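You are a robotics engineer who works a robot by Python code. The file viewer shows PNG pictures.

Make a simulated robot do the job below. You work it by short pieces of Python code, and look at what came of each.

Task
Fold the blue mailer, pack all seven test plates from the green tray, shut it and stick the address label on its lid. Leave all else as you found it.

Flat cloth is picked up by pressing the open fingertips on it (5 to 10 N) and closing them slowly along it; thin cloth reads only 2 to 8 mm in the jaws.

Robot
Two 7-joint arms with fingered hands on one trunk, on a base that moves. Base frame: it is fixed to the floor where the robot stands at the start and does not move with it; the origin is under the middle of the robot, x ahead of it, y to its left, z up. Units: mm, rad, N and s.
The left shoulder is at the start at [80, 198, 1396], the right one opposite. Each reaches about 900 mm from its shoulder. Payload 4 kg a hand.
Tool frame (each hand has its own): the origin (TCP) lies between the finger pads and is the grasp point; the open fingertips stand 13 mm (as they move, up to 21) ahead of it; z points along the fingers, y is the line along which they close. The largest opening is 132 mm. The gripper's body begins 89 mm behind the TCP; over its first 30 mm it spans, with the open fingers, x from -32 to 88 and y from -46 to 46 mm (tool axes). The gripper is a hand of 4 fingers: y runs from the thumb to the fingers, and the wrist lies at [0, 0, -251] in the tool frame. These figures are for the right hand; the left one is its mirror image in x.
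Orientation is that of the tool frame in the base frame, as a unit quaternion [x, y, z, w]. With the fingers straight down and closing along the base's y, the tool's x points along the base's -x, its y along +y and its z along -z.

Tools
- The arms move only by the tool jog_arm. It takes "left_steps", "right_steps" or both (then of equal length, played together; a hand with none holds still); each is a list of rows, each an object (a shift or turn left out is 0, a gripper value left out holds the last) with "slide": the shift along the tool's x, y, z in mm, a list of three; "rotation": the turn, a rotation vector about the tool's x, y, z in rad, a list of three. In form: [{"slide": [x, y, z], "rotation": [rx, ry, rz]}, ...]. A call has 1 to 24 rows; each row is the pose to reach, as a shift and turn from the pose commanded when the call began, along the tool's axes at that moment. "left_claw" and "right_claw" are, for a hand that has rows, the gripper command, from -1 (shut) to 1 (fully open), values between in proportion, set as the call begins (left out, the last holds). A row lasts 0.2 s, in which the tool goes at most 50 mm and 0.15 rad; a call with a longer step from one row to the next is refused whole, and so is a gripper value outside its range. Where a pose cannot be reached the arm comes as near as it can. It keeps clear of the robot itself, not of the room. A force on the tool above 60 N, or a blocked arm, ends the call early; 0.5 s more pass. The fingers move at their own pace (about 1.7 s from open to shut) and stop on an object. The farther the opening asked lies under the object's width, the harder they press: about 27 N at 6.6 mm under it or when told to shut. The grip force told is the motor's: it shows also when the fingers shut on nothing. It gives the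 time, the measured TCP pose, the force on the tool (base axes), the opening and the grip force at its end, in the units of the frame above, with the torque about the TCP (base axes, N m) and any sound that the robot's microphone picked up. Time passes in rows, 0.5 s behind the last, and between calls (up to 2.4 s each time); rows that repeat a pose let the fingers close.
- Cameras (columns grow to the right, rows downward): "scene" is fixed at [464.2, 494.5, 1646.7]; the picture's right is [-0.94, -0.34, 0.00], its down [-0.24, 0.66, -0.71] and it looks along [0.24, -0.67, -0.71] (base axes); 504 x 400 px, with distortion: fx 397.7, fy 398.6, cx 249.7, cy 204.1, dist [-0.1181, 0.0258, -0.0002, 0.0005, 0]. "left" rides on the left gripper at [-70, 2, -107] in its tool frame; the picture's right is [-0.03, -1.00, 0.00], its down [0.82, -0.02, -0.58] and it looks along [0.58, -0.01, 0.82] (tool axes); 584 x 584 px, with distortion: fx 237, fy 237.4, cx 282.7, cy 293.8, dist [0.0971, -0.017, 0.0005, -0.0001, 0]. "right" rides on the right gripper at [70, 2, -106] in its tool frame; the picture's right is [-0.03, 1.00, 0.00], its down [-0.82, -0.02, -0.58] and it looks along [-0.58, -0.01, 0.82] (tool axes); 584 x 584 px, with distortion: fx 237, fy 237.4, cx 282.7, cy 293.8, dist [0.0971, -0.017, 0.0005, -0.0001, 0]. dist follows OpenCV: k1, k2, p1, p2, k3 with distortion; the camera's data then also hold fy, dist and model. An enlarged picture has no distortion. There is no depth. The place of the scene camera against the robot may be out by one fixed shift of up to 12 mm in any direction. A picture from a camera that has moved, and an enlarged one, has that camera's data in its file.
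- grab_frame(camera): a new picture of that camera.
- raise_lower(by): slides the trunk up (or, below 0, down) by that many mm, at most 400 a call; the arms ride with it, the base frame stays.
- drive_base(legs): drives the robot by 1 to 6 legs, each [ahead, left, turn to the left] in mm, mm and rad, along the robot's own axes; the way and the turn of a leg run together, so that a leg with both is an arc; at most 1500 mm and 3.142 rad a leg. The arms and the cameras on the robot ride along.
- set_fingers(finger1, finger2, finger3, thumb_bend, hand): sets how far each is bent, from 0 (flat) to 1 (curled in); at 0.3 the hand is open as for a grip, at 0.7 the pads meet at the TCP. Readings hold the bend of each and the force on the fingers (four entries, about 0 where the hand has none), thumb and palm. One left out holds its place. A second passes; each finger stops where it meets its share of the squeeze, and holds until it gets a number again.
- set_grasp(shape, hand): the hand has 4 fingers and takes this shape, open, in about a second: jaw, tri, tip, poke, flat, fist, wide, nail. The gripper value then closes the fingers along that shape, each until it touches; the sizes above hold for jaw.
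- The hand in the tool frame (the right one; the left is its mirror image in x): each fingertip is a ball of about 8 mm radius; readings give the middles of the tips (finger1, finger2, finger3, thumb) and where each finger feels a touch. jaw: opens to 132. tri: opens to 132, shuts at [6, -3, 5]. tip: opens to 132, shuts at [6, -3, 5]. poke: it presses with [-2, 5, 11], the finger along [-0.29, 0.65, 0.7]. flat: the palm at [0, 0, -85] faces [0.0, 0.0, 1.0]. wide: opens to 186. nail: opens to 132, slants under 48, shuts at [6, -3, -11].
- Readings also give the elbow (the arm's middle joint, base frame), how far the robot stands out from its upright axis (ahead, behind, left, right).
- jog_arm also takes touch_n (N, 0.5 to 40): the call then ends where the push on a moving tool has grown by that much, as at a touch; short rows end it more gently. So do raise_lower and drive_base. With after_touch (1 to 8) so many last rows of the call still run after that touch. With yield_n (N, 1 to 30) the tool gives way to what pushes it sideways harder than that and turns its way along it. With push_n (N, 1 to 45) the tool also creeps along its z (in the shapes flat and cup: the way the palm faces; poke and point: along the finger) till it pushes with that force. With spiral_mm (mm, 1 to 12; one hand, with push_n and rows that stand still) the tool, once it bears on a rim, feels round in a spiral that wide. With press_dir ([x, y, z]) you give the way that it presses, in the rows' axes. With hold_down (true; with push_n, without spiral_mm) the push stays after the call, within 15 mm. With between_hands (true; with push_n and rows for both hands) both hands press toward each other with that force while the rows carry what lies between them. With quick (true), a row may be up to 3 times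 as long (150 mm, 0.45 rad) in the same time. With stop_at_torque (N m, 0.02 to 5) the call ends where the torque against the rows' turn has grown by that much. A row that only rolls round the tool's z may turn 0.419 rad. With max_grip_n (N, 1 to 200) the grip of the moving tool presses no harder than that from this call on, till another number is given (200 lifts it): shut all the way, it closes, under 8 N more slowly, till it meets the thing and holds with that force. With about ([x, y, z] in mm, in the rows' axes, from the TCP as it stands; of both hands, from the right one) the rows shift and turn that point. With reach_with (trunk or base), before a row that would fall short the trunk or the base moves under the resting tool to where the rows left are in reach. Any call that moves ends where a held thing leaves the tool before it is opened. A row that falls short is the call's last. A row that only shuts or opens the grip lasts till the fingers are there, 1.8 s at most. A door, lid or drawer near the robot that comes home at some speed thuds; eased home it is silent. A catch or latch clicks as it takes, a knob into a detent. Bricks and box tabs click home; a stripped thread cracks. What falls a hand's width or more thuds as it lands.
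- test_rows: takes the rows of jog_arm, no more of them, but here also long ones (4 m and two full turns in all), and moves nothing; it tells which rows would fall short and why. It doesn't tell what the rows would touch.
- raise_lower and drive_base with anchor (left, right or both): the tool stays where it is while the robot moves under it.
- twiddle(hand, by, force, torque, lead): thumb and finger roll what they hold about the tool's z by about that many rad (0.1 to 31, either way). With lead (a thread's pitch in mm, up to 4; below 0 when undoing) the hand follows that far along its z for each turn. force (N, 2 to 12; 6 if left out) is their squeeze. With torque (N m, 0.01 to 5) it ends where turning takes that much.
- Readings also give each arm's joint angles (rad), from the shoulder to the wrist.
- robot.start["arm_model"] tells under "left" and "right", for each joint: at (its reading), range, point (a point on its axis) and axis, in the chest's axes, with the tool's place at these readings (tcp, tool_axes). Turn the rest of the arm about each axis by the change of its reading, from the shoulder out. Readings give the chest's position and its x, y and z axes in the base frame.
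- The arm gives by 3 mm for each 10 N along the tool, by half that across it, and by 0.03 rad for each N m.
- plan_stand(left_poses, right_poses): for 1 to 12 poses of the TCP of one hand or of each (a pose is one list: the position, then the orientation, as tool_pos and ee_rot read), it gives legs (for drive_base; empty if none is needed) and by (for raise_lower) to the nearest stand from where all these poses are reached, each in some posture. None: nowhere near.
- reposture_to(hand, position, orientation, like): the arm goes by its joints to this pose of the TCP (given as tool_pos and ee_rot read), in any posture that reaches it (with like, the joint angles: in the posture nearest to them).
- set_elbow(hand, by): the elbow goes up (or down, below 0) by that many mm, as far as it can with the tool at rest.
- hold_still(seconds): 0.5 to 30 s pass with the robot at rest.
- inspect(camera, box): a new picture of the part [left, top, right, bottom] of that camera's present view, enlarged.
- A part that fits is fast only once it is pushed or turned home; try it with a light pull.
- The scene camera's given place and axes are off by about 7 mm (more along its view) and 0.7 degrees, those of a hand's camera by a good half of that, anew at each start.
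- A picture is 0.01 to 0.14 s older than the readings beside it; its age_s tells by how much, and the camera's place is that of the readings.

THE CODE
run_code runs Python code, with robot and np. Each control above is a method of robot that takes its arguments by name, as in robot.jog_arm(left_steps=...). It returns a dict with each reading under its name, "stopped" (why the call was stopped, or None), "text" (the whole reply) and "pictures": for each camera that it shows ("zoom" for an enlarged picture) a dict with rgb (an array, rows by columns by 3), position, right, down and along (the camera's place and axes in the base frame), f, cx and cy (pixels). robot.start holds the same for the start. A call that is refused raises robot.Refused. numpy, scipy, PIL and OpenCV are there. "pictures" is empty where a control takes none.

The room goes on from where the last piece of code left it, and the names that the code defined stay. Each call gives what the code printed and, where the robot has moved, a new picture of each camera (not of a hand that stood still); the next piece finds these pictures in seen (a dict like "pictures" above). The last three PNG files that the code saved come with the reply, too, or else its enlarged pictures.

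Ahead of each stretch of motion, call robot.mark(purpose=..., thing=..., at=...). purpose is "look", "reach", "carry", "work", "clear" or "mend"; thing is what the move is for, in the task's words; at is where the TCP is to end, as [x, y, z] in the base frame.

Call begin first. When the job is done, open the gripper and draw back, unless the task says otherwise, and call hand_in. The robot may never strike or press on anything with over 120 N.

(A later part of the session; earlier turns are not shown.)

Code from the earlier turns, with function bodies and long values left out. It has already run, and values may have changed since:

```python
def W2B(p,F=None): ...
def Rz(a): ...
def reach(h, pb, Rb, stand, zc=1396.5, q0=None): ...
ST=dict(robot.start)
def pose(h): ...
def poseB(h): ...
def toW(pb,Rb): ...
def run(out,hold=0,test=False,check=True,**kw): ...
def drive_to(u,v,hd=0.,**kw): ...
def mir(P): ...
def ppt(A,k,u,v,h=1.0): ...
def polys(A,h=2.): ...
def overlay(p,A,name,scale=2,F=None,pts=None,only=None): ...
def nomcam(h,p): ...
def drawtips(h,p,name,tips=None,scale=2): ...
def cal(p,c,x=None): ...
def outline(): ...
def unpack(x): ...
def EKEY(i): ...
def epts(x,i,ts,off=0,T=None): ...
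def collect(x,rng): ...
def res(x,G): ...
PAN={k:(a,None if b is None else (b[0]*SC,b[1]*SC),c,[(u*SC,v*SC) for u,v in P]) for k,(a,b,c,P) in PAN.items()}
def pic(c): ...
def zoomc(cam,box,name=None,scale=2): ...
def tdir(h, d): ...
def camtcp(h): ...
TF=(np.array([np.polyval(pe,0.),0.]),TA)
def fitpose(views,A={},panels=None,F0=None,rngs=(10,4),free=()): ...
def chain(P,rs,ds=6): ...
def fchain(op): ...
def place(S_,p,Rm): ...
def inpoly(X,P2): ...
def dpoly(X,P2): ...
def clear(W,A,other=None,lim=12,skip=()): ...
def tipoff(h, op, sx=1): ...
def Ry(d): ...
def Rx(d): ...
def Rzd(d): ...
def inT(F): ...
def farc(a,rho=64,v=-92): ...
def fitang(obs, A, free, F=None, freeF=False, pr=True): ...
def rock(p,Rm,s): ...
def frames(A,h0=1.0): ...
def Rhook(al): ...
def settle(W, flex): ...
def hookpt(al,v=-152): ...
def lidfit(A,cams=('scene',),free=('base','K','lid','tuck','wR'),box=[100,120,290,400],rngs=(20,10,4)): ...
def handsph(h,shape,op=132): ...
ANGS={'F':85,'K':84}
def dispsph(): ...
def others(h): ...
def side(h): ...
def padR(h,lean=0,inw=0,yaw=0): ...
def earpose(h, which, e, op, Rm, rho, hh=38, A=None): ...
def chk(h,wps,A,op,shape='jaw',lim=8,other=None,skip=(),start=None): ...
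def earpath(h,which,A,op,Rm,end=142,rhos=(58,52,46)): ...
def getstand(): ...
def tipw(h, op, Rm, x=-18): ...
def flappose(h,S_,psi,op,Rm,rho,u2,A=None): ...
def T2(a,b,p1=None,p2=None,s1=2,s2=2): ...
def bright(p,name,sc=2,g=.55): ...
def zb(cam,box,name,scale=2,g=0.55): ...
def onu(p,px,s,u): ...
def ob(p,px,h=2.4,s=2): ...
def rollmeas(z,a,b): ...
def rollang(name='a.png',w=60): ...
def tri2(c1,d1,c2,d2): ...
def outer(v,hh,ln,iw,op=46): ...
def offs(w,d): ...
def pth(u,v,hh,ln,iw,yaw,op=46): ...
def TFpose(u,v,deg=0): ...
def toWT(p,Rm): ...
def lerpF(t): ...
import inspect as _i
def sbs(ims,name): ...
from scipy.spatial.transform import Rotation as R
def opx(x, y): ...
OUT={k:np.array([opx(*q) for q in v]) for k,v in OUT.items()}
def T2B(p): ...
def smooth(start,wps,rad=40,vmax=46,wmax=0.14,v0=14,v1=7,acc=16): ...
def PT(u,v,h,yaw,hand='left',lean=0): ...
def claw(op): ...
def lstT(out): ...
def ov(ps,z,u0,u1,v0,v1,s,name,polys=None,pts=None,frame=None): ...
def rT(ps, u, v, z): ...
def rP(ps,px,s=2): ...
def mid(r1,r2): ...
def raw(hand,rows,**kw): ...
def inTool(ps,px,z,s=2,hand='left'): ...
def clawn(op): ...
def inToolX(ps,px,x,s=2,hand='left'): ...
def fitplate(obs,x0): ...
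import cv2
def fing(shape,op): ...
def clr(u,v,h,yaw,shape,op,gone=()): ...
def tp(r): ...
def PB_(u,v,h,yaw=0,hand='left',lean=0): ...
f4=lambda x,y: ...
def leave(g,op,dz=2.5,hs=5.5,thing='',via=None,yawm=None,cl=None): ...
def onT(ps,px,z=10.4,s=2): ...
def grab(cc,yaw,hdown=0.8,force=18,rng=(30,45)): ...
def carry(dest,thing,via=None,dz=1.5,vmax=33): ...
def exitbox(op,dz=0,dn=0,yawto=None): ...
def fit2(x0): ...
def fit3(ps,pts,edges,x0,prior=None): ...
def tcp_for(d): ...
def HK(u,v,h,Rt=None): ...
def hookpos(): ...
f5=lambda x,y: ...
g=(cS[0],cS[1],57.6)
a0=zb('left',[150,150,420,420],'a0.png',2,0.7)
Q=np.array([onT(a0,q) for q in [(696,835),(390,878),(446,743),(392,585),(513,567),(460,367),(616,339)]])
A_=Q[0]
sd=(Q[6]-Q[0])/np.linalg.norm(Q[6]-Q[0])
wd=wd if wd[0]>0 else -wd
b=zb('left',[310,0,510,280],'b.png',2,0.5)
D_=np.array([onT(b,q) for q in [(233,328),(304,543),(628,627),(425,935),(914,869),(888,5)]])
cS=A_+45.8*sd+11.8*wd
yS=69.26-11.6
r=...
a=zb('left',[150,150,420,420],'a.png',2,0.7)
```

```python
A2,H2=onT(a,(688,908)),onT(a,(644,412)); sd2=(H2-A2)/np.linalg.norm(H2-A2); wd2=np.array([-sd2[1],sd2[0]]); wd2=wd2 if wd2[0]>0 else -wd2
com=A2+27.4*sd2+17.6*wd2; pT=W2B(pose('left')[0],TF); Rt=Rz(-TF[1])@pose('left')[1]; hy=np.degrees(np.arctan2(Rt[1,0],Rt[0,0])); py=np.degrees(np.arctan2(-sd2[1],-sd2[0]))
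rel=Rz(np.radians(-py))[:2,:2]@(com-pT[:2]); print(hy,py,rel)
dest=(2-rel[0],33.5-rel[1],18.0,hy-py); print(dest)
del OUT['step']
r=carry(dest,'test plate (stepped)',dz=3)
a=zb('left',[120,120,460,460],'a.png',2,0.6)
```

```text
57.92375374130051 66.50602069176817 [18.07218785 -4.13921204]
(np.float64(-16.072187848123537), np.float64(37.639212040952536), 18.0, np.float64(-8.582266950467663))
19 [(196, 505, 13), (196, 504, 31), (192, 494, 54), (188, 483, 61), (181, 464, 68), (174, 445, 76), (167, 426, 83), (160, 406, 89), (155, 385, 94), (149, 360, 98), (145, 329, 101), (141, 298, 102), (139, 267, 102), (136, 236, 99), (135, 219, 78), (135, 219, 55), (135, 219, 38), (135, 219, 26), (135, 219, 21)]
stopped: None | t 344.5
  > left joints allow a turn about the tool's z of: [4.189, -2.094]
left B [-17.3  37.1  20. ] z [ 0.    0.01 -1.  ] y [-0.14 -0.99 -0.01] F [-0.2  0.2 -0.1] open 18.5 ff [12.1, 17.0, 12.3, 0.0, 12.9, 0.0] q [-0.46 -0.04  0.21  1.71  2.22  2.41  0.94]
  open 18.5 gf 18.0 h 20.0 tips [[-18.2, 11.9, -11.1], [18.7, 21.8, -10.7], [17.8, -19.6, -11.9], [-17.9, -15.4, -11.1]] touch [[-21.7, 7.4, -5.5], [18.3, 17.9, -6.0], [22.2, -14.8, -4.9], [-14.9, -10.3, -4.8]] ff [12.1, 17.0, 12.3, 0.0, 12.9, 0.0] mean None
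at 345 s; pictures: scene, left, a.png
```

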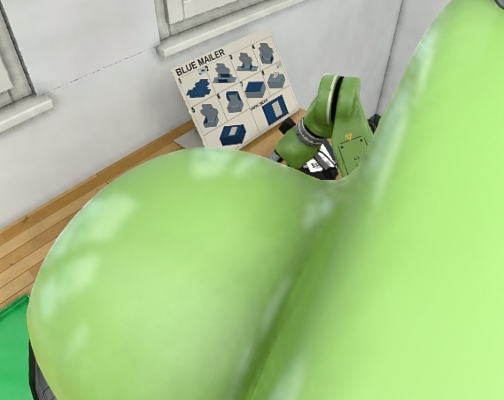

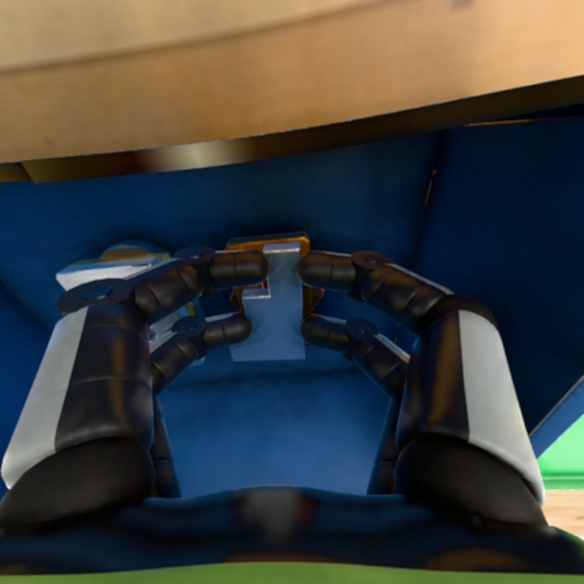

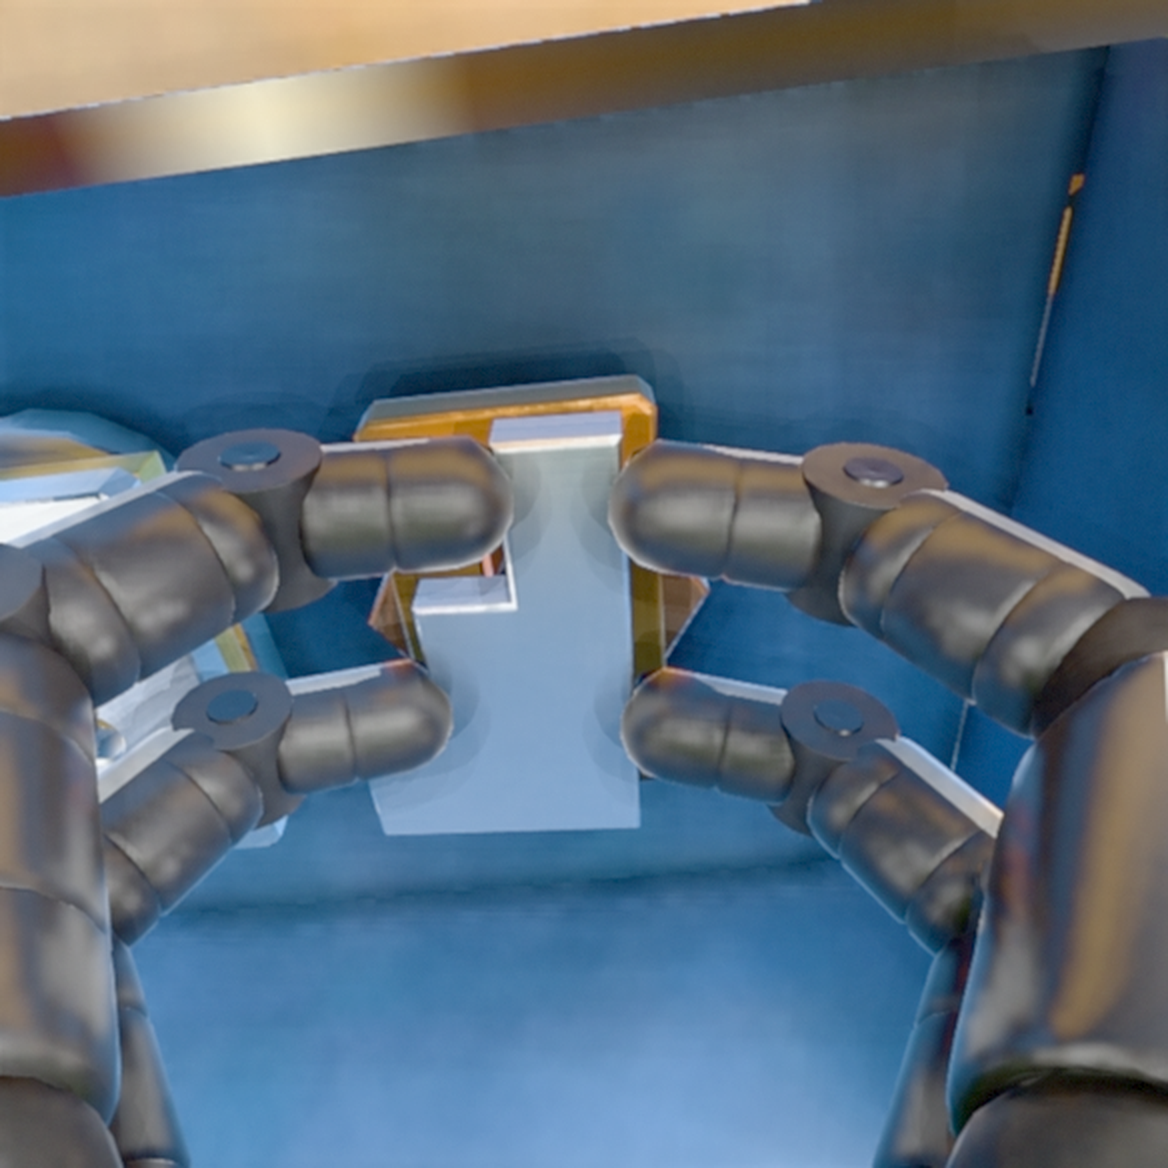

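```python
OUT['dark']=np.array([[149,516],[147.8,501.3],[124.3,484.6],[145.2,465.2],[144.2,450.2],[101,453.4],[106,519]])
cD=np.array([125.0,484.4]); yD=85.7; fw=np.array([np.cos(np.radians(yD-90)),np.sin(np.radians(yD-90))])
for s,h in [(0,12),(0,8),(4,6),(8,3.8),(12,1.8),(15,1.2)]:
    c_=cD+s*fw; print(s,h,{k:v for k,v in clr(c_[0],c_[1],h,yD,'nail',48).items() if k[0]!='dark'})
r=raw('left',[(0,0,1),(0,0,2)]); print(r['left_force'], np.round(poseB('left')[0],1))
r=leave((cD[0],cD[1],yD),48,dz=2 if r['left_force'][2]>1 else 1,hs=11,thing='test plate (dark)')
a0=zb('left',[150,150,420,420],'a0.png',2,0.5)
```

```text
0 12 {('rimN', (-1, -1)): 5.2, ('rimN', (1, -1)): 6.2}
0 8 {('rimN', (-1, -1)): 1.6, ('rimN', (1, -1)): 2.5}
4 6 {('rimN', (-1, -1)): 1.1, ('rimN', (1, -1)): 2.3}
8 3.8 {('rimN', (-1, -1)): 0.6, ('rimN', (1, -1)): 1.9}
12 1.8 {('rimN', (-1, -1)): 1.3, ('rimN', (1, -1)): 3.5}
15 1.2 {('rimN', (-1, -1)): 3.4, ('rimN', (1, -1)): 5.8}
[0.8, -0.3, 3.1] [-16.1  36.8  19.5]
20 [(135, 219, 22), (135, 219, 33), (135, 219, 60), (135, 224, 99), (138, 256, 105), (141, 297, 105), (143, 337, 104), (144, 372, 102), (143, 394, 98), (142, 409, 95), (140, 423, 91), (138, 435, 87), (135, 446, 82), (133, 456, 77), (130, 465, 72), (129, 471, 67), (127, 477, 59), (125, 484, 36), (125, 484, 20), (125, 484, 13)]
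stopped: None | t 349.5
  > left joints allow a turn about the tool's z of: [5.061, -1.047]
left B [-32.2 303.4  10.9] z [-0.  0. -1.] y [ 1.   -0.06 -0.  ] F [-0.2 -0.1  0. ] open 48.6 ff [0.0, 0.0, 0.0, 0.1, 0.1, 0.0] q [ 0.33 -0.02  0.01  1.9   2.21  2.42  1.81]
[124.1 485.5  10.9] [[-18.9, 32.6, -11.0], [18.0, 32.4, -10.6], [17.4, -32.1, -11.5], [-18.6, -31.3, -9.7]]
at 349 s; pictures: scene, left, a0.png
```

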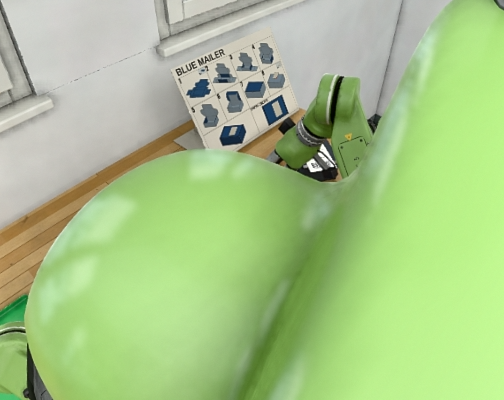

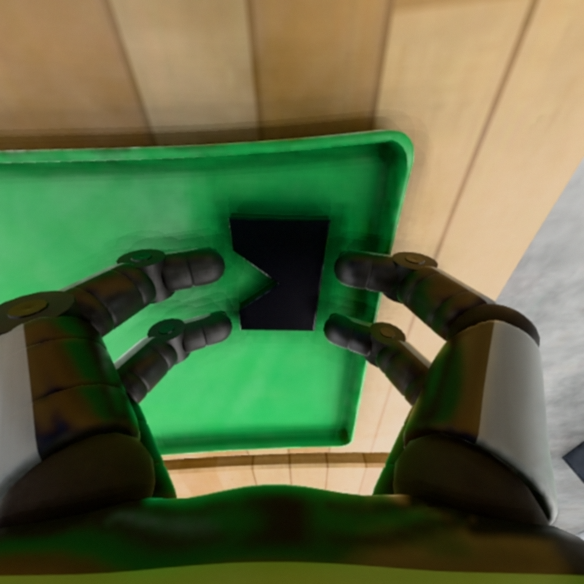

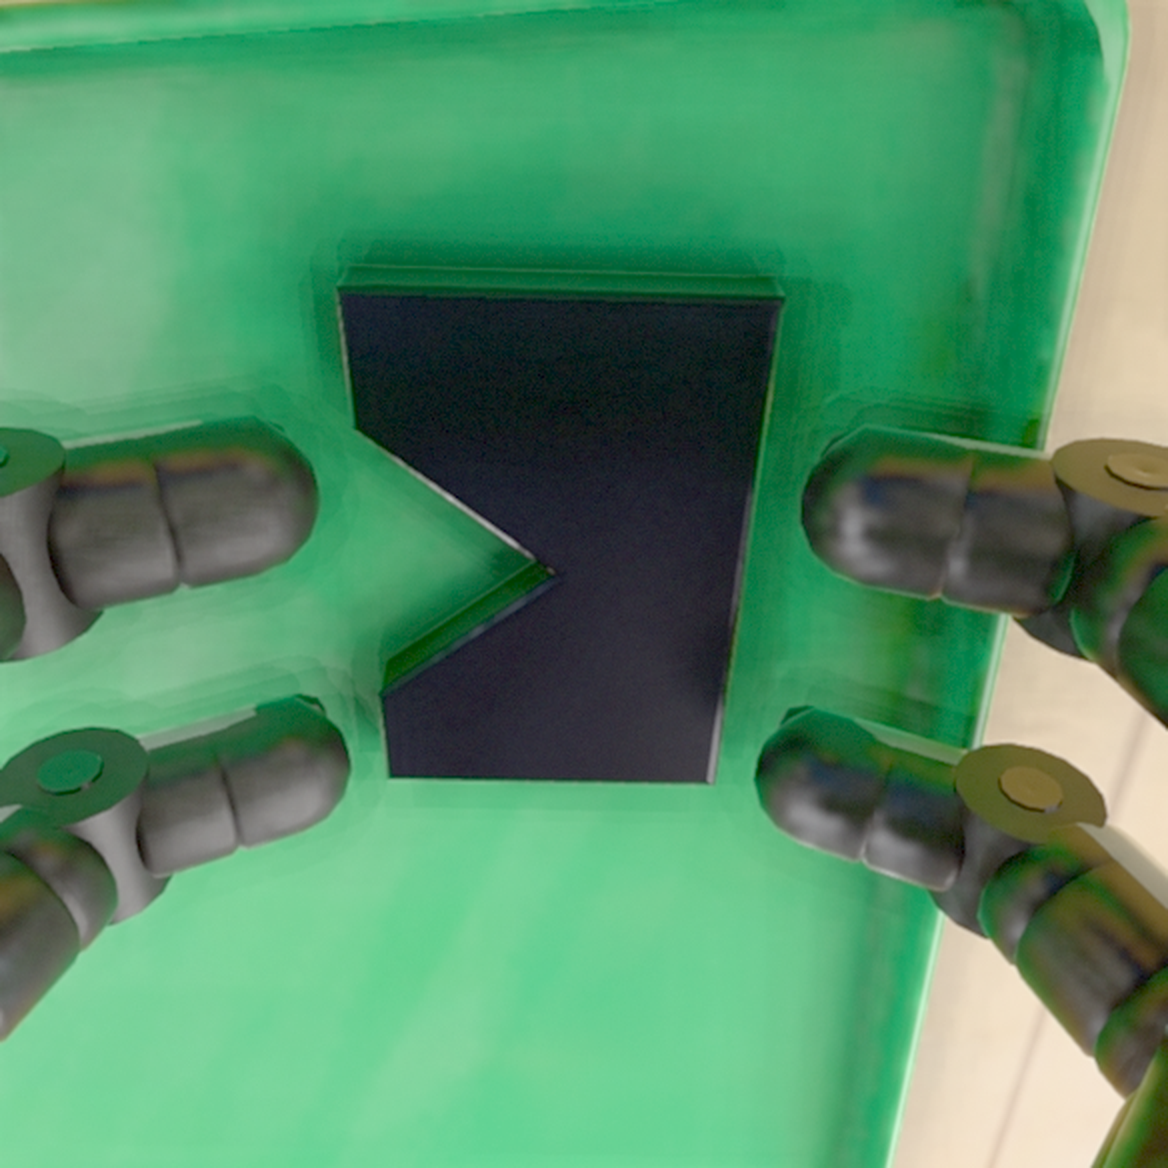

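```python
Q=np.array([onT(a0,q) for q in [(337,286),(785,297),(714,783),(390,777),(355,428),(381,693)]]); print(np.round(Q,1).tolist())
cD=Q[:4].mean(0); ax=(Q[2]+Q[3]-Q[0]-Q[1]); yD=np.degrees(np.arctan2(ax[1],ax[0])); ax/=np.linalg.norm(ax); fw=np.array([ax[1],-ax[0]])
cD=cD+ax*((Q[4:].mean(0)-cD)@ax); print(cD,yD)
r=run({'left':[PT(*(cD+s*fw),h,yD) for s,h in [(0,8),(3,6),(7,4),(11,2.3),(15,1.6),(16,1.2),(14.5,1.0)]]}); print(np.round(W2B(pose('left')[0],TF),1),r['left_force']); tp(r)
a=zb('left',[150,150,420,420],'a.png',2,0.5)
```

```text
[[142.5, 449.2], [99.4, 452.5], [104.6, 517.2], [147.2, 513.8], [143.3, 464.0], [146.2, 499.6]]
[123.42999911 483.44591823] 85.56339935270123
[138.5 482.2   1.7] [-0.2, 0.0, 2.0]
  open 48.6 gf 0.2 h 1.7 tips [[-18.9, 32.6, -11.0], [17.2, 31.7, -12.0], [17.4, -32.1, -11.5], [-17.4, -32.7, -11.8]] touch [None, [18.1, 28.2, -2.0], [19.5, -27.6, -4.0], None] ff [0.1, 1.1, 0.5, 0.0, 0.3, 0.1] mean None
at 351 s; pictures: scene, left, a.png
```

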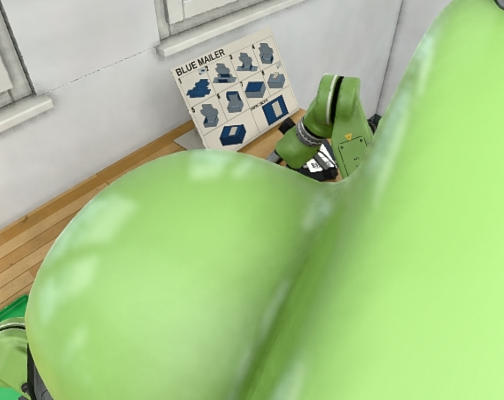

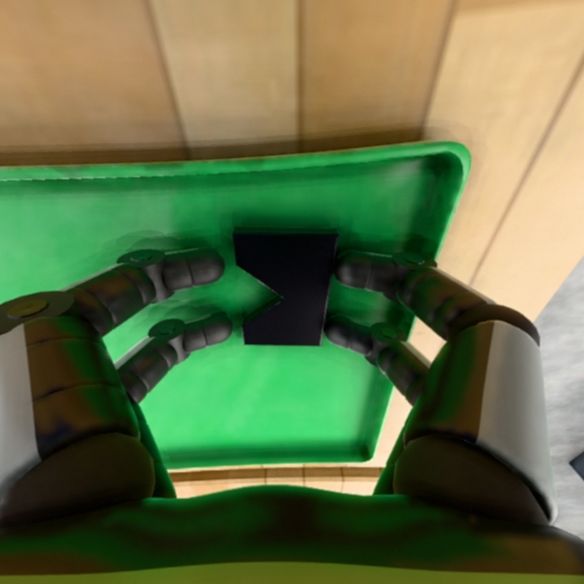

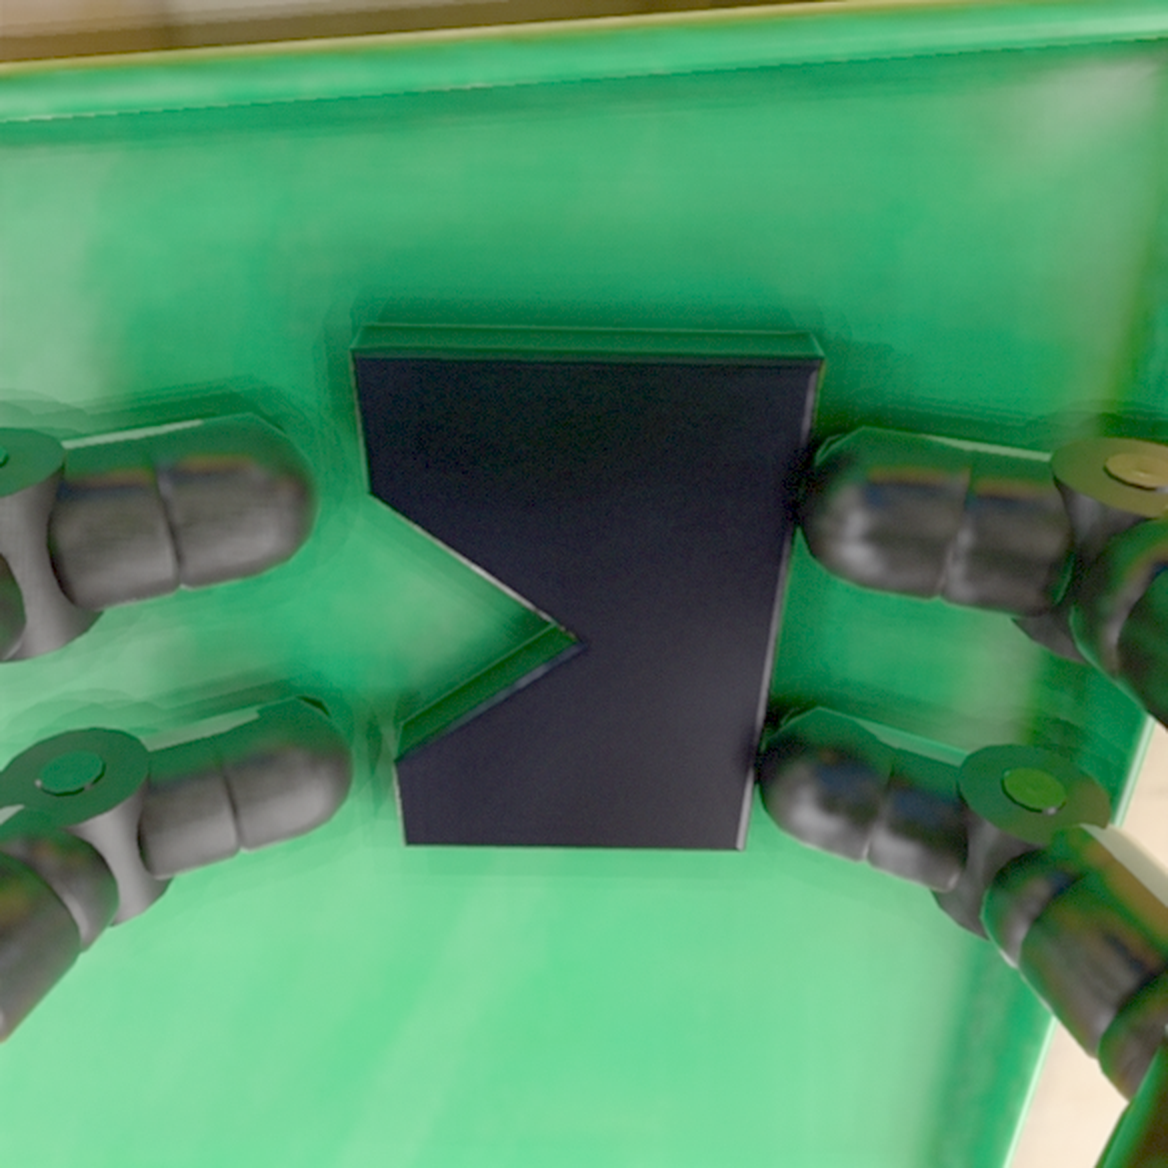

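```python
print([np.round(inTool(a,q,-9),1) for q in [(369,492),(396,762)]])
r=raw('left',[(0,0,0)]*4,left_claw=-1,max_grip_n=18,push_n=4); tp(r)
a=zb('left',[150,150,420,420],'a.png',2,0.5)
```

```text
[array([-18.,  20.,  -9.]), array([17.9, 19.9, -9. ])]
  open 38.6 gf 17.6 h 1.0 tips [[-17.9, 27.0, -11.7], [18.3, 27.1, -12.2], [18.4, -26.7, -12.2], [-18.9, -26.8, -10.9]] touch [[-18.8, 22.8, -9.6], [17.5, 22.2, -10.8], [17.8, -22.0, -11.2], [-19.5, -22.6, -8.3]] ff [14.8, 15.2, 13.8, 0.0, 16.7, 0.1] mean [-0.06, 0.55, 3.64]
at 353 s; pictures: scene, left, a.png
```

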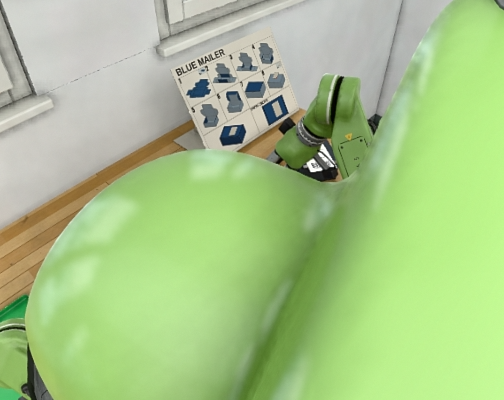

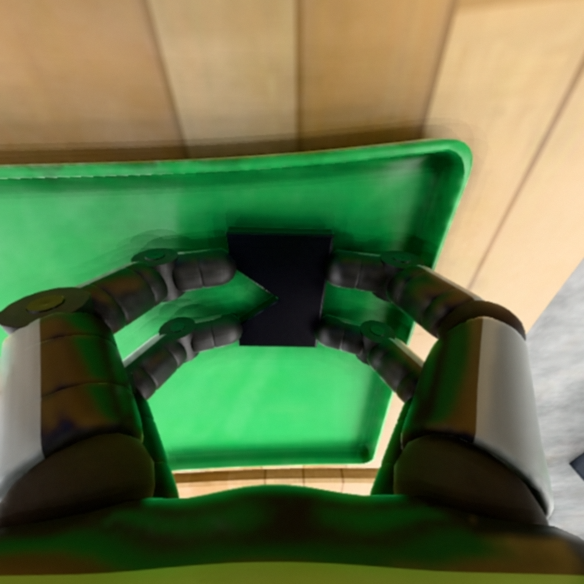

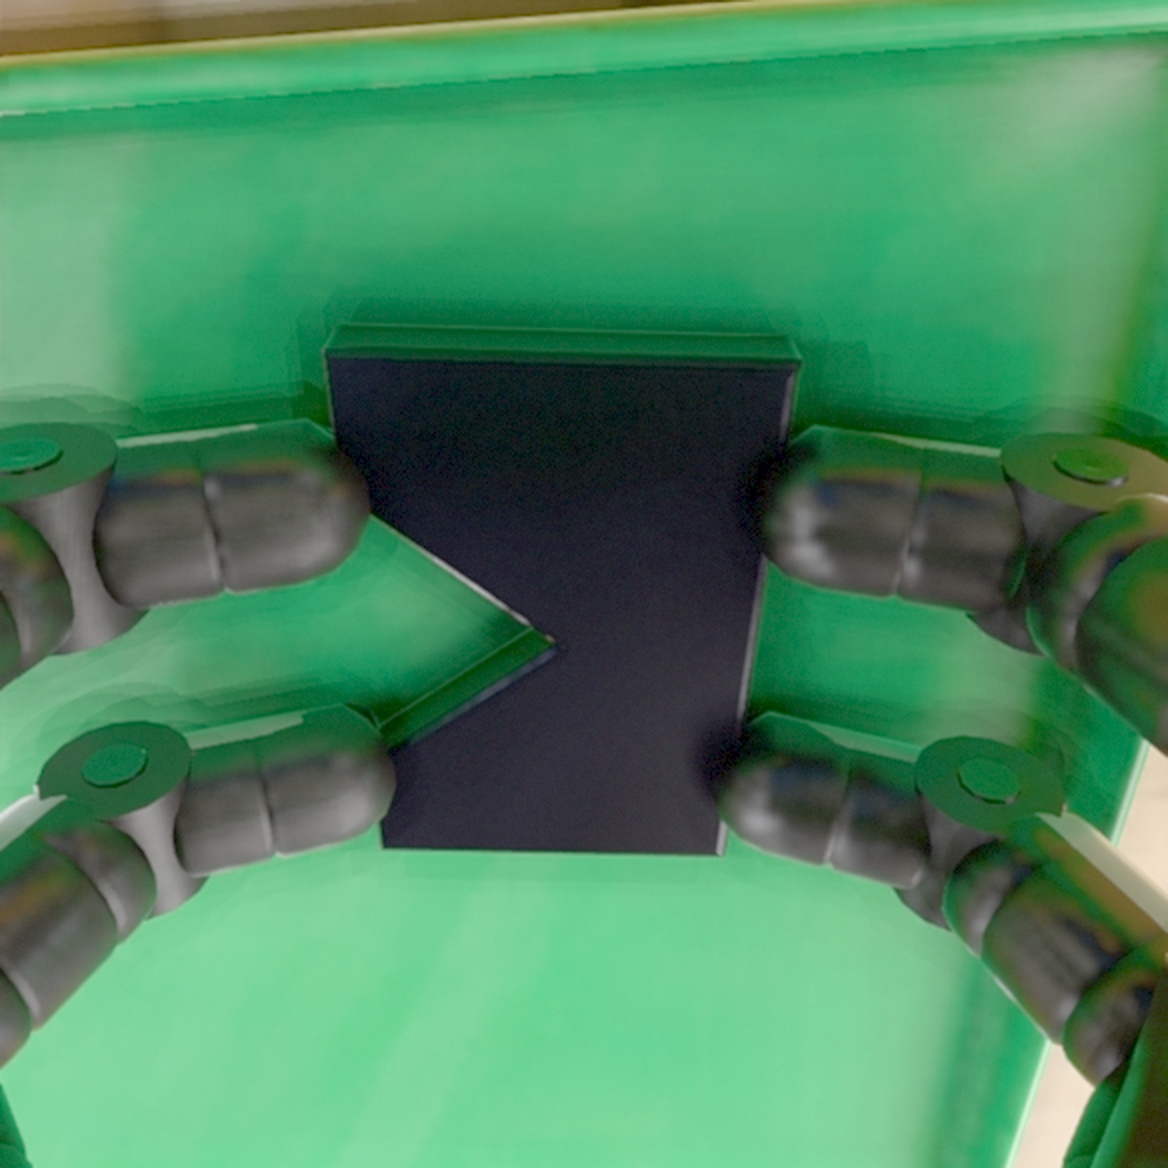

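```python
r=carry((-5,-37,25.6,0),'test plate (dark)',dz=3)
if r['stopped'] is None and r['left_force'][2]<1:
    r=raw('left',[(0,0,1.5),(0,0,2.5)]); print(r['left_force'], np.round(poseB('left')[0],1))
a=zb('left',[60,100,540,460],'a.png',2,0.6)
```

```text
22 [(139, 483, 13), (139, 482, 32), (140, 472, 54), (140, 465, 60), (141, 454, 66), (142, 442, 72), (143, 429, 78), (144, 415, 84), (145, 401, 89), (146, 384, 93), (147, 366, 97), (147, 335, 101), (147, 302, 102), (146, 270, 102), (146, 238, 102), (145, 205, 102), (145, 173, 101), (144, 147, 89), (144, 145, 64), (144, 145, 46), (144, 145, 34), (144, 145, 29)]
stopped: None | t 357.4
  > left joints allow a turn about the tool's z of: [4.538, -1.745]
left B [ -4.8 -38.3  28.5] z [-0. -0. -1.] y [ 0.01 -1.    0.  ] F [ 0.4 -0.1  1. ] open 37.5 ff [14.4, 14.3, 13.1, 0.0, 13.9, 0.0] q [-0.61  0.15  0.15  1.59  2.23  2.4   1.25]
  open 37.5 gf 17.8 h 28.5 tips [[-18.1, 27.2, -11.3], [17.2, 27.1, -10.9], [18.0, -25.5, -12.1], [-18.9, -26.8, -10.9]] touch [[-20.6, 21.5, -4.0], [20.9, 22.4, -3.9], [18.6, -21.8, -7.4], [-20.0, -22.3, -6.7]] ff [14.4, 14.3, 13.1, 0.0, 13.9, 0.0] mean None
at 357 s; pictures: scene, left, a.png
```

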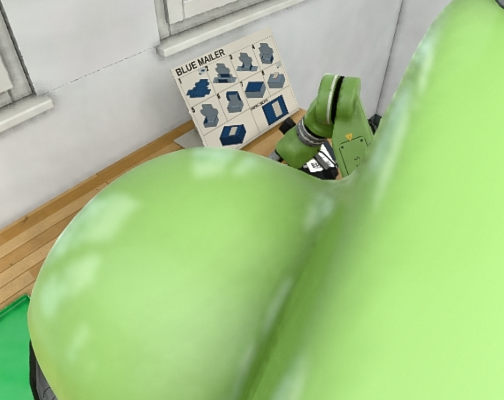

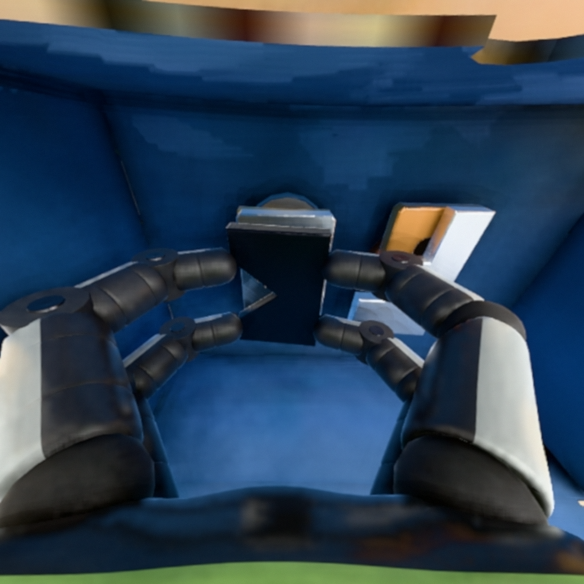

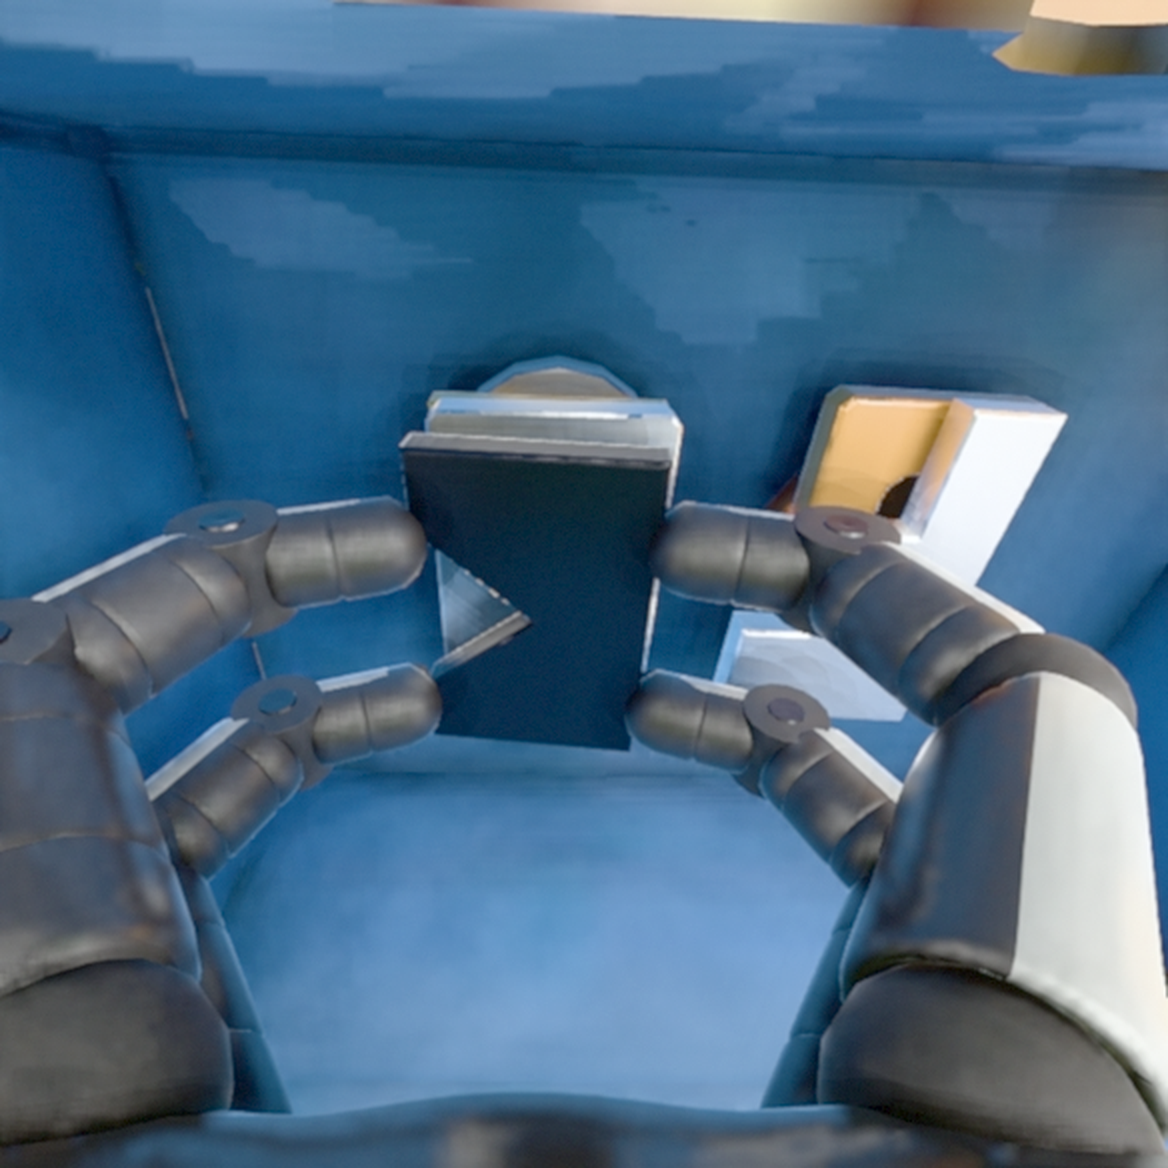

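```python
for k in ('K','lid','tuck','wL','F'): print(k, PAN[k])
print(ANGS)
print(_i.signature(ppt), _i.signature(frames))
for k,m in [('lid',(314.8,109.5,0)),('tuck',(389.8,0,0)),('K',(157,0,0))]:
    try: print(k, ppt(ANGS,k,m))
    except Exception as e: print(e)
print(ST['chest position'], ST['trunk travel left (down, up)'], ST['right_joint angles'], ST['right_shape'])
print(robot.start['arm_model']['right']['range'])
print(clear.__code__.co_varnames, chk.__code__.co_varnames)
```

```text
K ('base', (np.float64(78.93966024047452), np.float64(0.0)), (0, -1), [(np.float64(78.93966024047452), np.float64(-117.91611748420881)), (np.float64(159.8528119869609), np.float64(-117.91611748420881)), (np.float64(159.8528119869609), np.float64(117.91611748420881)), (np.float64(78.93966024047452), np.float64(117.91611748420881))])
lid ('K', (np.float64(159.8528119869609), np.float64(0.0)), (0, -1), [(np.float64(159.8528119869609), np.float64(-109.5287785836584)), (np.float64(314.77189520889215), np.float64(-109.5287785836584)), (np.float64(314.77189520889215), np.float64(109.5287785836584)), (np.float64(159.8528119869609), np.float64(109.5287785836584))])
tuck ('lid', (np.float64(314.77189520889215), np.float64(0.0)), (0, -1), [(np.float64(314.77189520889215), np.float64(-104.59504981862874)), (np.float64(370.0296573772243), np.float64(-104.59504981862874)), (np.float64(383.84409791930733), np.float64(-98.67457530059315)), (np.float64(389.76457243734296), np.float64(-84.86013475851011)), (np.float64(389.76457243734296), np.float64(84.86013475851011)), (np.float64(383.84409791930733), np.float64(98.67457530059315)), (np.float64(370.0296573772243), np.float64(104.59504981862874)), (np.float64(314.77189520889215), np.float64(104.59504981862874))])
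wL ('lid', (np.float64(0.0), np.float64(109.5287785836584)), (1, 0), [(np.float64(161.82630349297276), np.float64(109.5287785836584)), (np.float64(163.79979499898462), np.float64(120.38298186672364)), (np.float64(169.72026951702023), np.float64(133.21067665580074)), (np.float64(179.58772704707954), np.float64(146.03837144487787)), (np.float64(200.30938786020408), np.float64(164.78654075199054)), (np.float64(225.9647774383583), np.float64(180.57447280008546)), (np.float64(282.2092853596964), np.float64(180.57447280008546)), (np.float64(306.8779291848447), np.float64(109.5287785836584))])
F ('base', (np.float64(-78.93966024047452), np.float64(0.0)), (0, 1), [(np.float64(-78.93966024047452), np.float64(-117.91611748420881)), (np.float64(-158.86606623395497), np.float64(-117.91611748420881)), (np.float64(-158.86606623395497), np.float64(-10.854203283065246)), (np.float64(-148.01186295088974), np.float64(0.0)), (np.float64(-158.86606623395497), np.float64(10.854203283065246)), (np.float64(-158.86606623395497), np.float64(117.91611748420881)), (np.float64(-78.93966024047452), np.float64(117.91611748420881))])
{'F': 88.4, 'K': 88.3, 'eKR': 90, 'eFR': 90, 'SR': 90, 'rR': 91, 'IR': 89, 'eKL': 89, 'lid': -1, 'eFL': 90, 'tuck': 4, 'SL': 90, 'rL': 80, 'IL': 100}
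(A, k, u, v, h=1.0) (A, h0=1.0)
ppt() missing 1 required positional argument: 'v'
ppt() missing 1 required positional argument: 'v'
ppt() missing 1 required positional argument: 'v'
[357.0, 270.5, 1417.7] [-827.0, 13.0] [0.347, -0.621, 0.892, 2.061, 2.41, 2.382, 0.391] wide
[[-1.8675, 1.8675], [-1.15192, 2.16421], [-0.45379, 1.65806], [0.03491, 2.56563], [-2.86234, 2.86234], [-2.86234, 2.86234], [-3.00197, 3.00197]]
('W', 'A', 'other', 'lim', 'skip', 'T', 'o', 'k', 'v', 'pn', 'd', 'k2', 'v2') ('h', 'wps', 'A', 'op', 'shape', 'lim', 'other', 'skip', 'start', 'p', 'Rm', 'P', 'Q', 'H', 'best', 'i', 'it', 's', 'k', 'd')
at 357 s; pictures: none, as the robot has not moved
```

```python
for h in ('left','right'):
    S_=handsph(h,'poke')
    print(h,{k:np.round(np.array(v)[[0,len(v)//3,2*len(v)//3,-1]],0).tolist() for k,v in S_.items() if k not in('palm','cam','box')})
print(np.round(np.array(handsph('left','poke')['palm']),0).tolist())
print(np.round(padR('left',60,0,-30),2), np.round(padR('left',30,20,0),2))
print(ppt(ANGS,'lid',314.8,109.5), ppt(ANGS,'tuck',389.8,0), ppt(ANGS,'K',159.85,0), ppt(dict(ANGS,wL=90),'wL',228,161.5))
```

```text
left {'f1': [[-18.0, 40.0, -95.0, 12.0], [-18.0, 55.0, -64.0, 12.0], [-18.0, 44.0, -36.0, 10.0], [-18.0, 10.0, -34.0, 8.0]], 'f2': [[18.0, 40.0, -95.0, 12.0], [18.0, 55.0, -64.0, 12.0], [18.0, 44.0, -36.0, 10.0], [18.0, 10.0, -34.0, 8.0]], 'f3': [[18.0, -40.0, -95.0, 12.0], [18.0, -55.0, -64.0, 12.0], [18.0, -44.0, -36.0, 10.0], [18.0, -10.0, -34.0, 8.0]], 'th': [[-18.0, -40.0, -95.0, 12.0], [-14.0, -31.0, -59.0, 12.0], [-9.0, -20.0, -25.0, 10.0], [-0.0, 0.0, 6.0, 8.0]]}
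right {'f1': [[18.0, 40.0, -95.0, 12.0], [18.0, 55.0, -64.0, 12.0], [18.0, 44.0, -36.0, 10.0], [18.0, 10.0, -34.0, 8.0]], 'f2': [[-18.0, 40.0, -95.0, 12.0], [-18.0, 55.0, -64.0, 12.0], [-18.0, 44.0, -36.0, 10.0], [-18.0, 10.0, -34.0, 8.0]], 'f3': [[-18.0, -40.0, -95.0, 12.0], [-18.0, -55.0, -64.0, 12.0], [-18.0, -44.0, -36.0, 10.0], [-18.0, -10.0, -34.0, 8.0]], 'th': [[18.0, -40.0, -95.0, 12.0], [14.0, -31.0, -59.0, 12.0], [9.0, -20.0, -25.0, 10.0], [0.0, 0.0, 6.0, 8.0]]}
[[20.0, -32.0, -103.0, 15.0], [20.0, -32.0, -125.0, 15.0], [20.0, -11.0, -103.0, 15.0], [20.0, -11.0, -125.0, 15.0], [20.0, 11.0, -103.0, 15.0], [20.0, 11.0, -125.0, 15.0], [20.0, 32.0, -103.0, 15.0], [20.0, 32.0, -125.0, 15.0], [-0.0, -32.0, -103.0, 15.0], [-0.0, -32.0, -125.0, 15.0], [-0.0, -11.0, -103.0, 15.0], [-0.0, -11.0, -125.0, 15.0], [-0.0, 11.0, -103.0, 15.0], [-0.0, 11.0, -125.0, 15.0], [-0.0, 32.0, -103.0, 15.0], [-0.0, 32.0, -125.0, 15.0], [-20.0, -32.0, -103.0, 15.0], [-20.0, -32.0, -125.0, 15.0], [-20.0, -11.0, -103.0, 15.0], [-20.0, -11.0, -125.0, 15.0], [-20.0, 11.0, -103.0, 15.0], [-20.0, 11.0, -125.0, 15.0], [-20.0, 32.0, -103.0, 15.0], [-20.0, 32.0, -125.0, 15.0], [-0.0, 0.0, -150.0, 42.0], [-0.0, 0.0, -170.0, 42.0], [-0.0, 0.0, -190.0, 42.0], [-0.0, 0.0, -220.0, 50.0], [-0.0, 0.0, -251.0, 50.0]]
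[[ 0.43 -0.5   0.75]
 [-0.25 -0.87 -0.43]
 [ 0.87 -0.   -0.5 ]] [[ 0.87 -0.17  0.47]
 [-0.   -0.94 -0.34]
 [ 0.5   0.3  -0.81]]
[ 88.63906162 109.5        236.6527159 ] [ 86.93555007   0.         311.63343557] [81.33996613  0.         81.87472789] [ 32.63669484 109.52877858 152.39725453]
at 357 s; pictures: none, as the robot has not moved
```

```python
HU,HH,LL=81.3,81.9,154.9
def rad(x): return np.radians(x)
def wingpose(h,th,phi=0,s=66,d=52,gap=0,tau=20,psi=None,tipz=5):
    """closed fingers; leading pair (non-camera side) on the wing's outer face"""
    sg=1 if h=='left' else -1
    es=np.array([-np.sin(rad(phi)),0,np.cos(rad(phi))]); ef=np.array([-np.cos(rad(phi)),0,-np.sin(rad(phi))]); ev=np.array([0,sg,0.])
    t=np.cos(rad(th))*ev+np.sin(rad(th))*ef; n=-np.sin(rad(th))*ev+np.cos(rad(th))*ef   # n: push direction
    psi=th if psi is None else psi
    nh=np.array([-np.cos(rad(psi)),-sg*np.sin(rad(psi)),0])
    z=np.array([0,0,-np.cos(rad(tau))])+nh*np.sin(rad(tau)); xl=nh*np.cos(rad(tau))+np.array([0,0,np.sin(rad(tau))])
    x=xl*sg; y=np.cross(z,x); Rm=np.c_[x,y,z]
    ball=np.array([HU,sg*109.5,HH])+s*es+d*t-n*(9.0+gap+8*abs(y@n))
    return ball-Rm@np.array([18*sg,0,tipz]),Rm
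def sideR(lean,cam=-1):
    """right hand, closing along u, camera toward cam*v"""
    z=np.array([np.sin(rad(lean)),0,-np.cos(rad(lean))]); x=np.array([0,cam,0.]); return np.c_[x,np.cross(z,x),z]
def crease(phi): return np.array([HU-LL*np.sin(rad(phi)),HH+LL*np.cos(rad(phi))])
def tuckpt(phi,th,d,off=0):
    b=rad(phi+th); return crease(phi)+d*np.array([-np.sin(b),np.cos(b)])+off*np.array([np.cos(b),np.sin(b)])
def lidpt(phi,a_,off=0): return crease(phi)+a_*np.array([np.sin(rad(phi)),-np.cos(rad(phi))])+off*np.array([np.cos(rad(phi)),np.sin(rad(phi))])
def pinch(phi,th,lean,v=-20,d=62):
    q=tuckpt(phi,th,d); Rm=sideR(lean); return np.array([q[0],v,q[1]])-Rm@np.array([0,0,5.]),Rm
def wedge(phi,th,lean,op,d=34,v=-20):
    q=tuckpt(phi,th,d,9.2); Rm=sideR(lean); fy=1 if Rm[0,1]<0 else -1
    return np.array([q[0],v,q[1]])-Rm@np.array([0,fy*(op/2+8),5.]),Rm
def psi_(th): return 40+th*(100/140)
KL=[wingpose('left',t,psi=psi_(t),gap=g_) for t,g_ in [(0,25),(45,0),(90,0),(145,0)]]
KR=[wingpose('right',t,psi=psi_(t),gap=g_) for t,g_ in [(0,25),(45,0),(90,0),(145,0)]]+[pinch(-2,4,5),pinch(-15,105,62),wedge(0,60,0,36),wedge(52,108,16,36),wedge(72,108,34,36),(np.array([-88,-20,97.]),sideR(5))]
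for nm,K_ in (('left',KL),('right',KR)):
  for st in [(-420,0),(-480,0),(-520,-30)]:
    q0=np.array(ST[nm+'_joint angles']); o=[]
    for p_,Rm in K_:
        q,e1,e2=reach(nm,p_,Rm,(st[0],st[1],0.),1417,q0); q0=q; o.append((round(float(e1),0),np.round(q[[3,5,6]],1).tolist()))
    print(nm,st,o)
def q7(w): return [float(x) for x in np.r_[w[0],R.from_matrix(w[1]).as_quat()]]
r=robot.plan_stand(left_poses=[q7(toW(*k)) for k in KL],right_poses=[q7(toW(*k)) for k in KR]); print(r['text'][:800])
```

```text
left (-420, 0) [(0.0, [0.5, 2.8, -2.1]), (0.0, [0.9, 2.8, -1.6]), (0.0, [1.6, 2.8, -0.8]), (0.0, [2.0, 2.5, 0.3])]
left (-480, 0) [(0.0, [0.5, 2.5, -1.9]), (0.0, [1.0, 2.8, -1.6]), (0.0, [1.6, 2.8, -0.8]), (0.0, [1.9, 2.5, 0.2])]
left (-520, -30) [(13.0, [0.2, 1.9, -1.6]), (37.0, [0.1, 1.9, -1.2]), (73.0, [0.1, 1.8, -0.6]), (103.0, [0.1, 1.6, 0.4])]
right (-420, 0) [(0.0, [0.3, 2.5, -1.9]), (0.0, [0.8, 2.6, -1.4]), (0.0, [1.3, 2.5, -0.7]), (0.0, [1.7, 2.3, 0.4]), (3.0, [0.5, 2.8, -0.9]), (0.0, [2.0, 1.5, 0.3]), (0.0, [0.5, 2.8, -0.9]), (0.0, [1.6, 2.4, -0.3]), (0.0, [1.9, 1.9, 0.2]), (0.0, [1.6, 2.5, -0.3])]
right (-480, 0) [(0.0, [0.2, 2.3, -1.8]), (0.0, [0.6, 2.5, -1.3]), (0.0, [1.1, 2.4, -0.6]), (0.0, [1.4, 2.2, 0.4]), (0.0, [0.4, 2.7, -0.8]), (0.0, [1.7, 1.4, 0.2]), (0.0, [0.4, 2.7, -0.8]), (0.0, [1.3, 2.3, -0.3]), (0.0, [1.7, 1.8, 0.1]), (0.0, [1.3, 2.3, -0.3])]
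right (-520, -30) [(11.0, [0.5, 2.3, -1.7]), (0.0, [1.1, 2.8, -1.4]), (0.0, [1.6, 2.7, -0.7]), (0.0, [1.8, 2.4, 0.3]), (0.0, [0.6, 2.8, -0.9]), (0.0, [1.9, 1.5, 0.1]), (0.0, [0.7, 2.8, -0.9]), (0.0, [1.6, 2.5, -0.5]), (0.0, [1.9, 1.9, -0.0]), (0.0, [1.6, 2.6, -0.5])]
legs: None
by: None
at 357 s; pictures: scene
```

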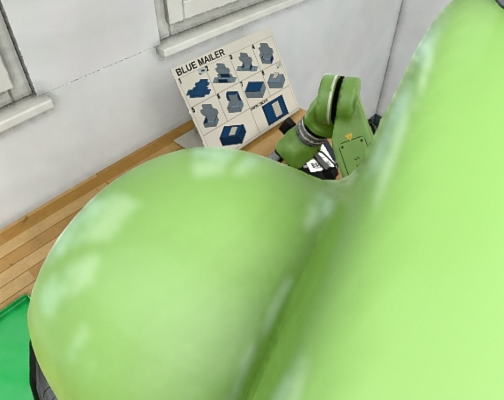

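```python
def chain(shape,op):
    t=op/2+8
    if shape=='nail': return np.array([(t,-11,8),(t+19.5,-20,9),(t+28,-53,11),(40,-95,12)],float)
    c_=fchain(op); return np.array([(t,5,8),(c_[2][0],c_[2][1],9),(c_[1][0],c_[1][1],11),(40,-95,12)],float)
def hsph(h,shape,op):
    c_=chain(shape,op); pts=np.vstack([np.linspace(c_[0],c_[1],5),np.linspace(c_[1],c_[2],6)[1:],np.linspace(c_[2],c_[3],6)[1:]])
    S_=handsph(h,'jaw',op); o={k:np.array(S_[k]) for k in ('palm','cam','box')}
    for sx in (-1,1):
        for sy in (-1,1): o[(sx,sy)]=np.c_[np.full(len(pts),18.*sx),pts[:,0]*sy,pts[:,1],pts[:,2]]
    return o
def wingframe(h,th,phi):
    sg=1 if h=='left' else -1
    es=np.array([-np.sin(rad(phi)),0,np.cos(rad(phi))]); ef=np.array([-np.cos(rad(phi)),0,-np.sin(rad(phi))]); ev=np.array([0,sg,0.])
    return np.array([HU,sg*109.5,HH]),es,np.cos(rad(th))*ev+np.sin(rad(th))*ef,-np.sin(rad(th))*ev+np.cos(rad(th))*ef
SHP={'left':'nail','right':'jaw'}; OPW={'left':44,'right':36}; YAW={'left':-25,'right':38}
def hookpose(h,th,phi=0,gap=0,lean=62,smid=None,dd=None,yaw=None):
    sg=1 if h=='left' else -1
    Rm=padR(h,lean,0,YAW[h] if yaw is None else yaw); o,es,t,n=wingframe(h,th,phi); c_=chain(SHP[h],OPW[h])[0]
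    mid_=np.array([0,-c_[0],c_[1]]); up=Rm[:,0]*sg
    smid=np.interp(th,[0,50,90],[76,66,56]) if smid is None else smid
    dd=np.interp(th,[0,50,90,140],[52,49,54,53]) if dd is None else dd
    return o+smid*es+dd*t-n*(9.2+gap+18*abs(up@n))-Rm@mid_,Rm
WOUT=np.array([(2,0),(4,10.9),(9.9,23.7),(19.7,36.5),(40.5,55.3),(66.1,71),(122.4,71),(147,0)],np.float32)
def wingdist(h,P_,th,phi):
    o,es,t,n=wingframe(h,th,phi); X=P_[:,:3]-o; s=X@es; d=X@t; z=X@n
    e=np.array([max(0,-cv2.pointPolygonTest(WOUT,(float(a_),float(b_)),True)) for a_,b_ in zip(s,d)])
    return np.hypot(e,z)-1.2-P_[:,3],s,d
def plc(S_,p_,Rm): return {k:np.c_[v[:,:3]@Rm.T+p_,v[:,3]] for k,v in S_.items()}
for h in ('left','right'):
    S_=hsph(h,SHP[h],OPW[h])
    for th in (0,20,45,70,90,115,140):
        p_,Rm=hookpose(h,th); Wp=plc(S_,p_,Rm); o=[]
        for k,v in Wp.items():
            d,s,dd=wingdist(h,v,th,0); i=d.argmin()
            if d[i]<8: o.append((k,int(i),round(float(d[i]),1),int(s[i]),int(dd[i])))
        allp=np.vstack(list(Wp.values()))
        cl=clear(Wp,dict(ANGS,lid=-1.7,wL=th,wR=th),lim=12,skip=('wL','wR'))
        print(h,th,np.round(p_),o,'minv',round((allp[:,1]*(1 if h=='left' else -1)-allp[:,3]).min()),cl)
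KL=[hookpose('left',t,gap=g_) for t,g_ in [(0,10),(45,0),(90,0),(145,0)]]
KR=[hookpose('right',t,gap=g_) for t,g_ in [(0,10),(45,0),(90,0),(145,0)]]+[pinch(-2,4,25),pinch(-15,105,62),wedge(0,60,18,36),wedge(52,108,18,36),wedge(72,108,34,36),(np.array([-88,-20,97.]),sideR(8))]
for nm,K_ in (('left',KL),('right',KR)):
  for st in [(-420,0),(-490,0)]:
    q0=np.array(ST[nm+'_joint angles']); o=[]
    for p_,Rm in K_:
        q,e1,e2=reach(nm,p_,Rm,(st[0],st[1],0.),1417,q0); q0=q; o.append((round(float(e1),0),np.round(q[[1,2,3,5,6]],1).tolist()))
    print(nm,st,o)
r=robot.plan_stand(left_poses=[q7(toW(*k)) for k in KL],right_poses=[q7(toW(*k)) for k in KR]); print(r['text'][:800])
```

```text
Traceback (most recent call last):
  File "code209", line 7, in hsph
    S_=handsph(h,'jaw',op); o={k:np.array(S_[k]) for k in ('palm','cam','box')}
  File "code50", line 4, in handsph
    S_=_hs(h,shape,op);s=1 if h=='right' else -1
  File "code28", line 20, in handsph
    S_[nm]=chain(P,FR)
           ~~~~~^^^^^^
  File "code209", line 2, in chain
    t=op/2+8
      ~~^~
TypeError: unsupported operand type(s) for /: 'list' and 'int'
at 357 s; pictures: none, as the robot has not moved
```

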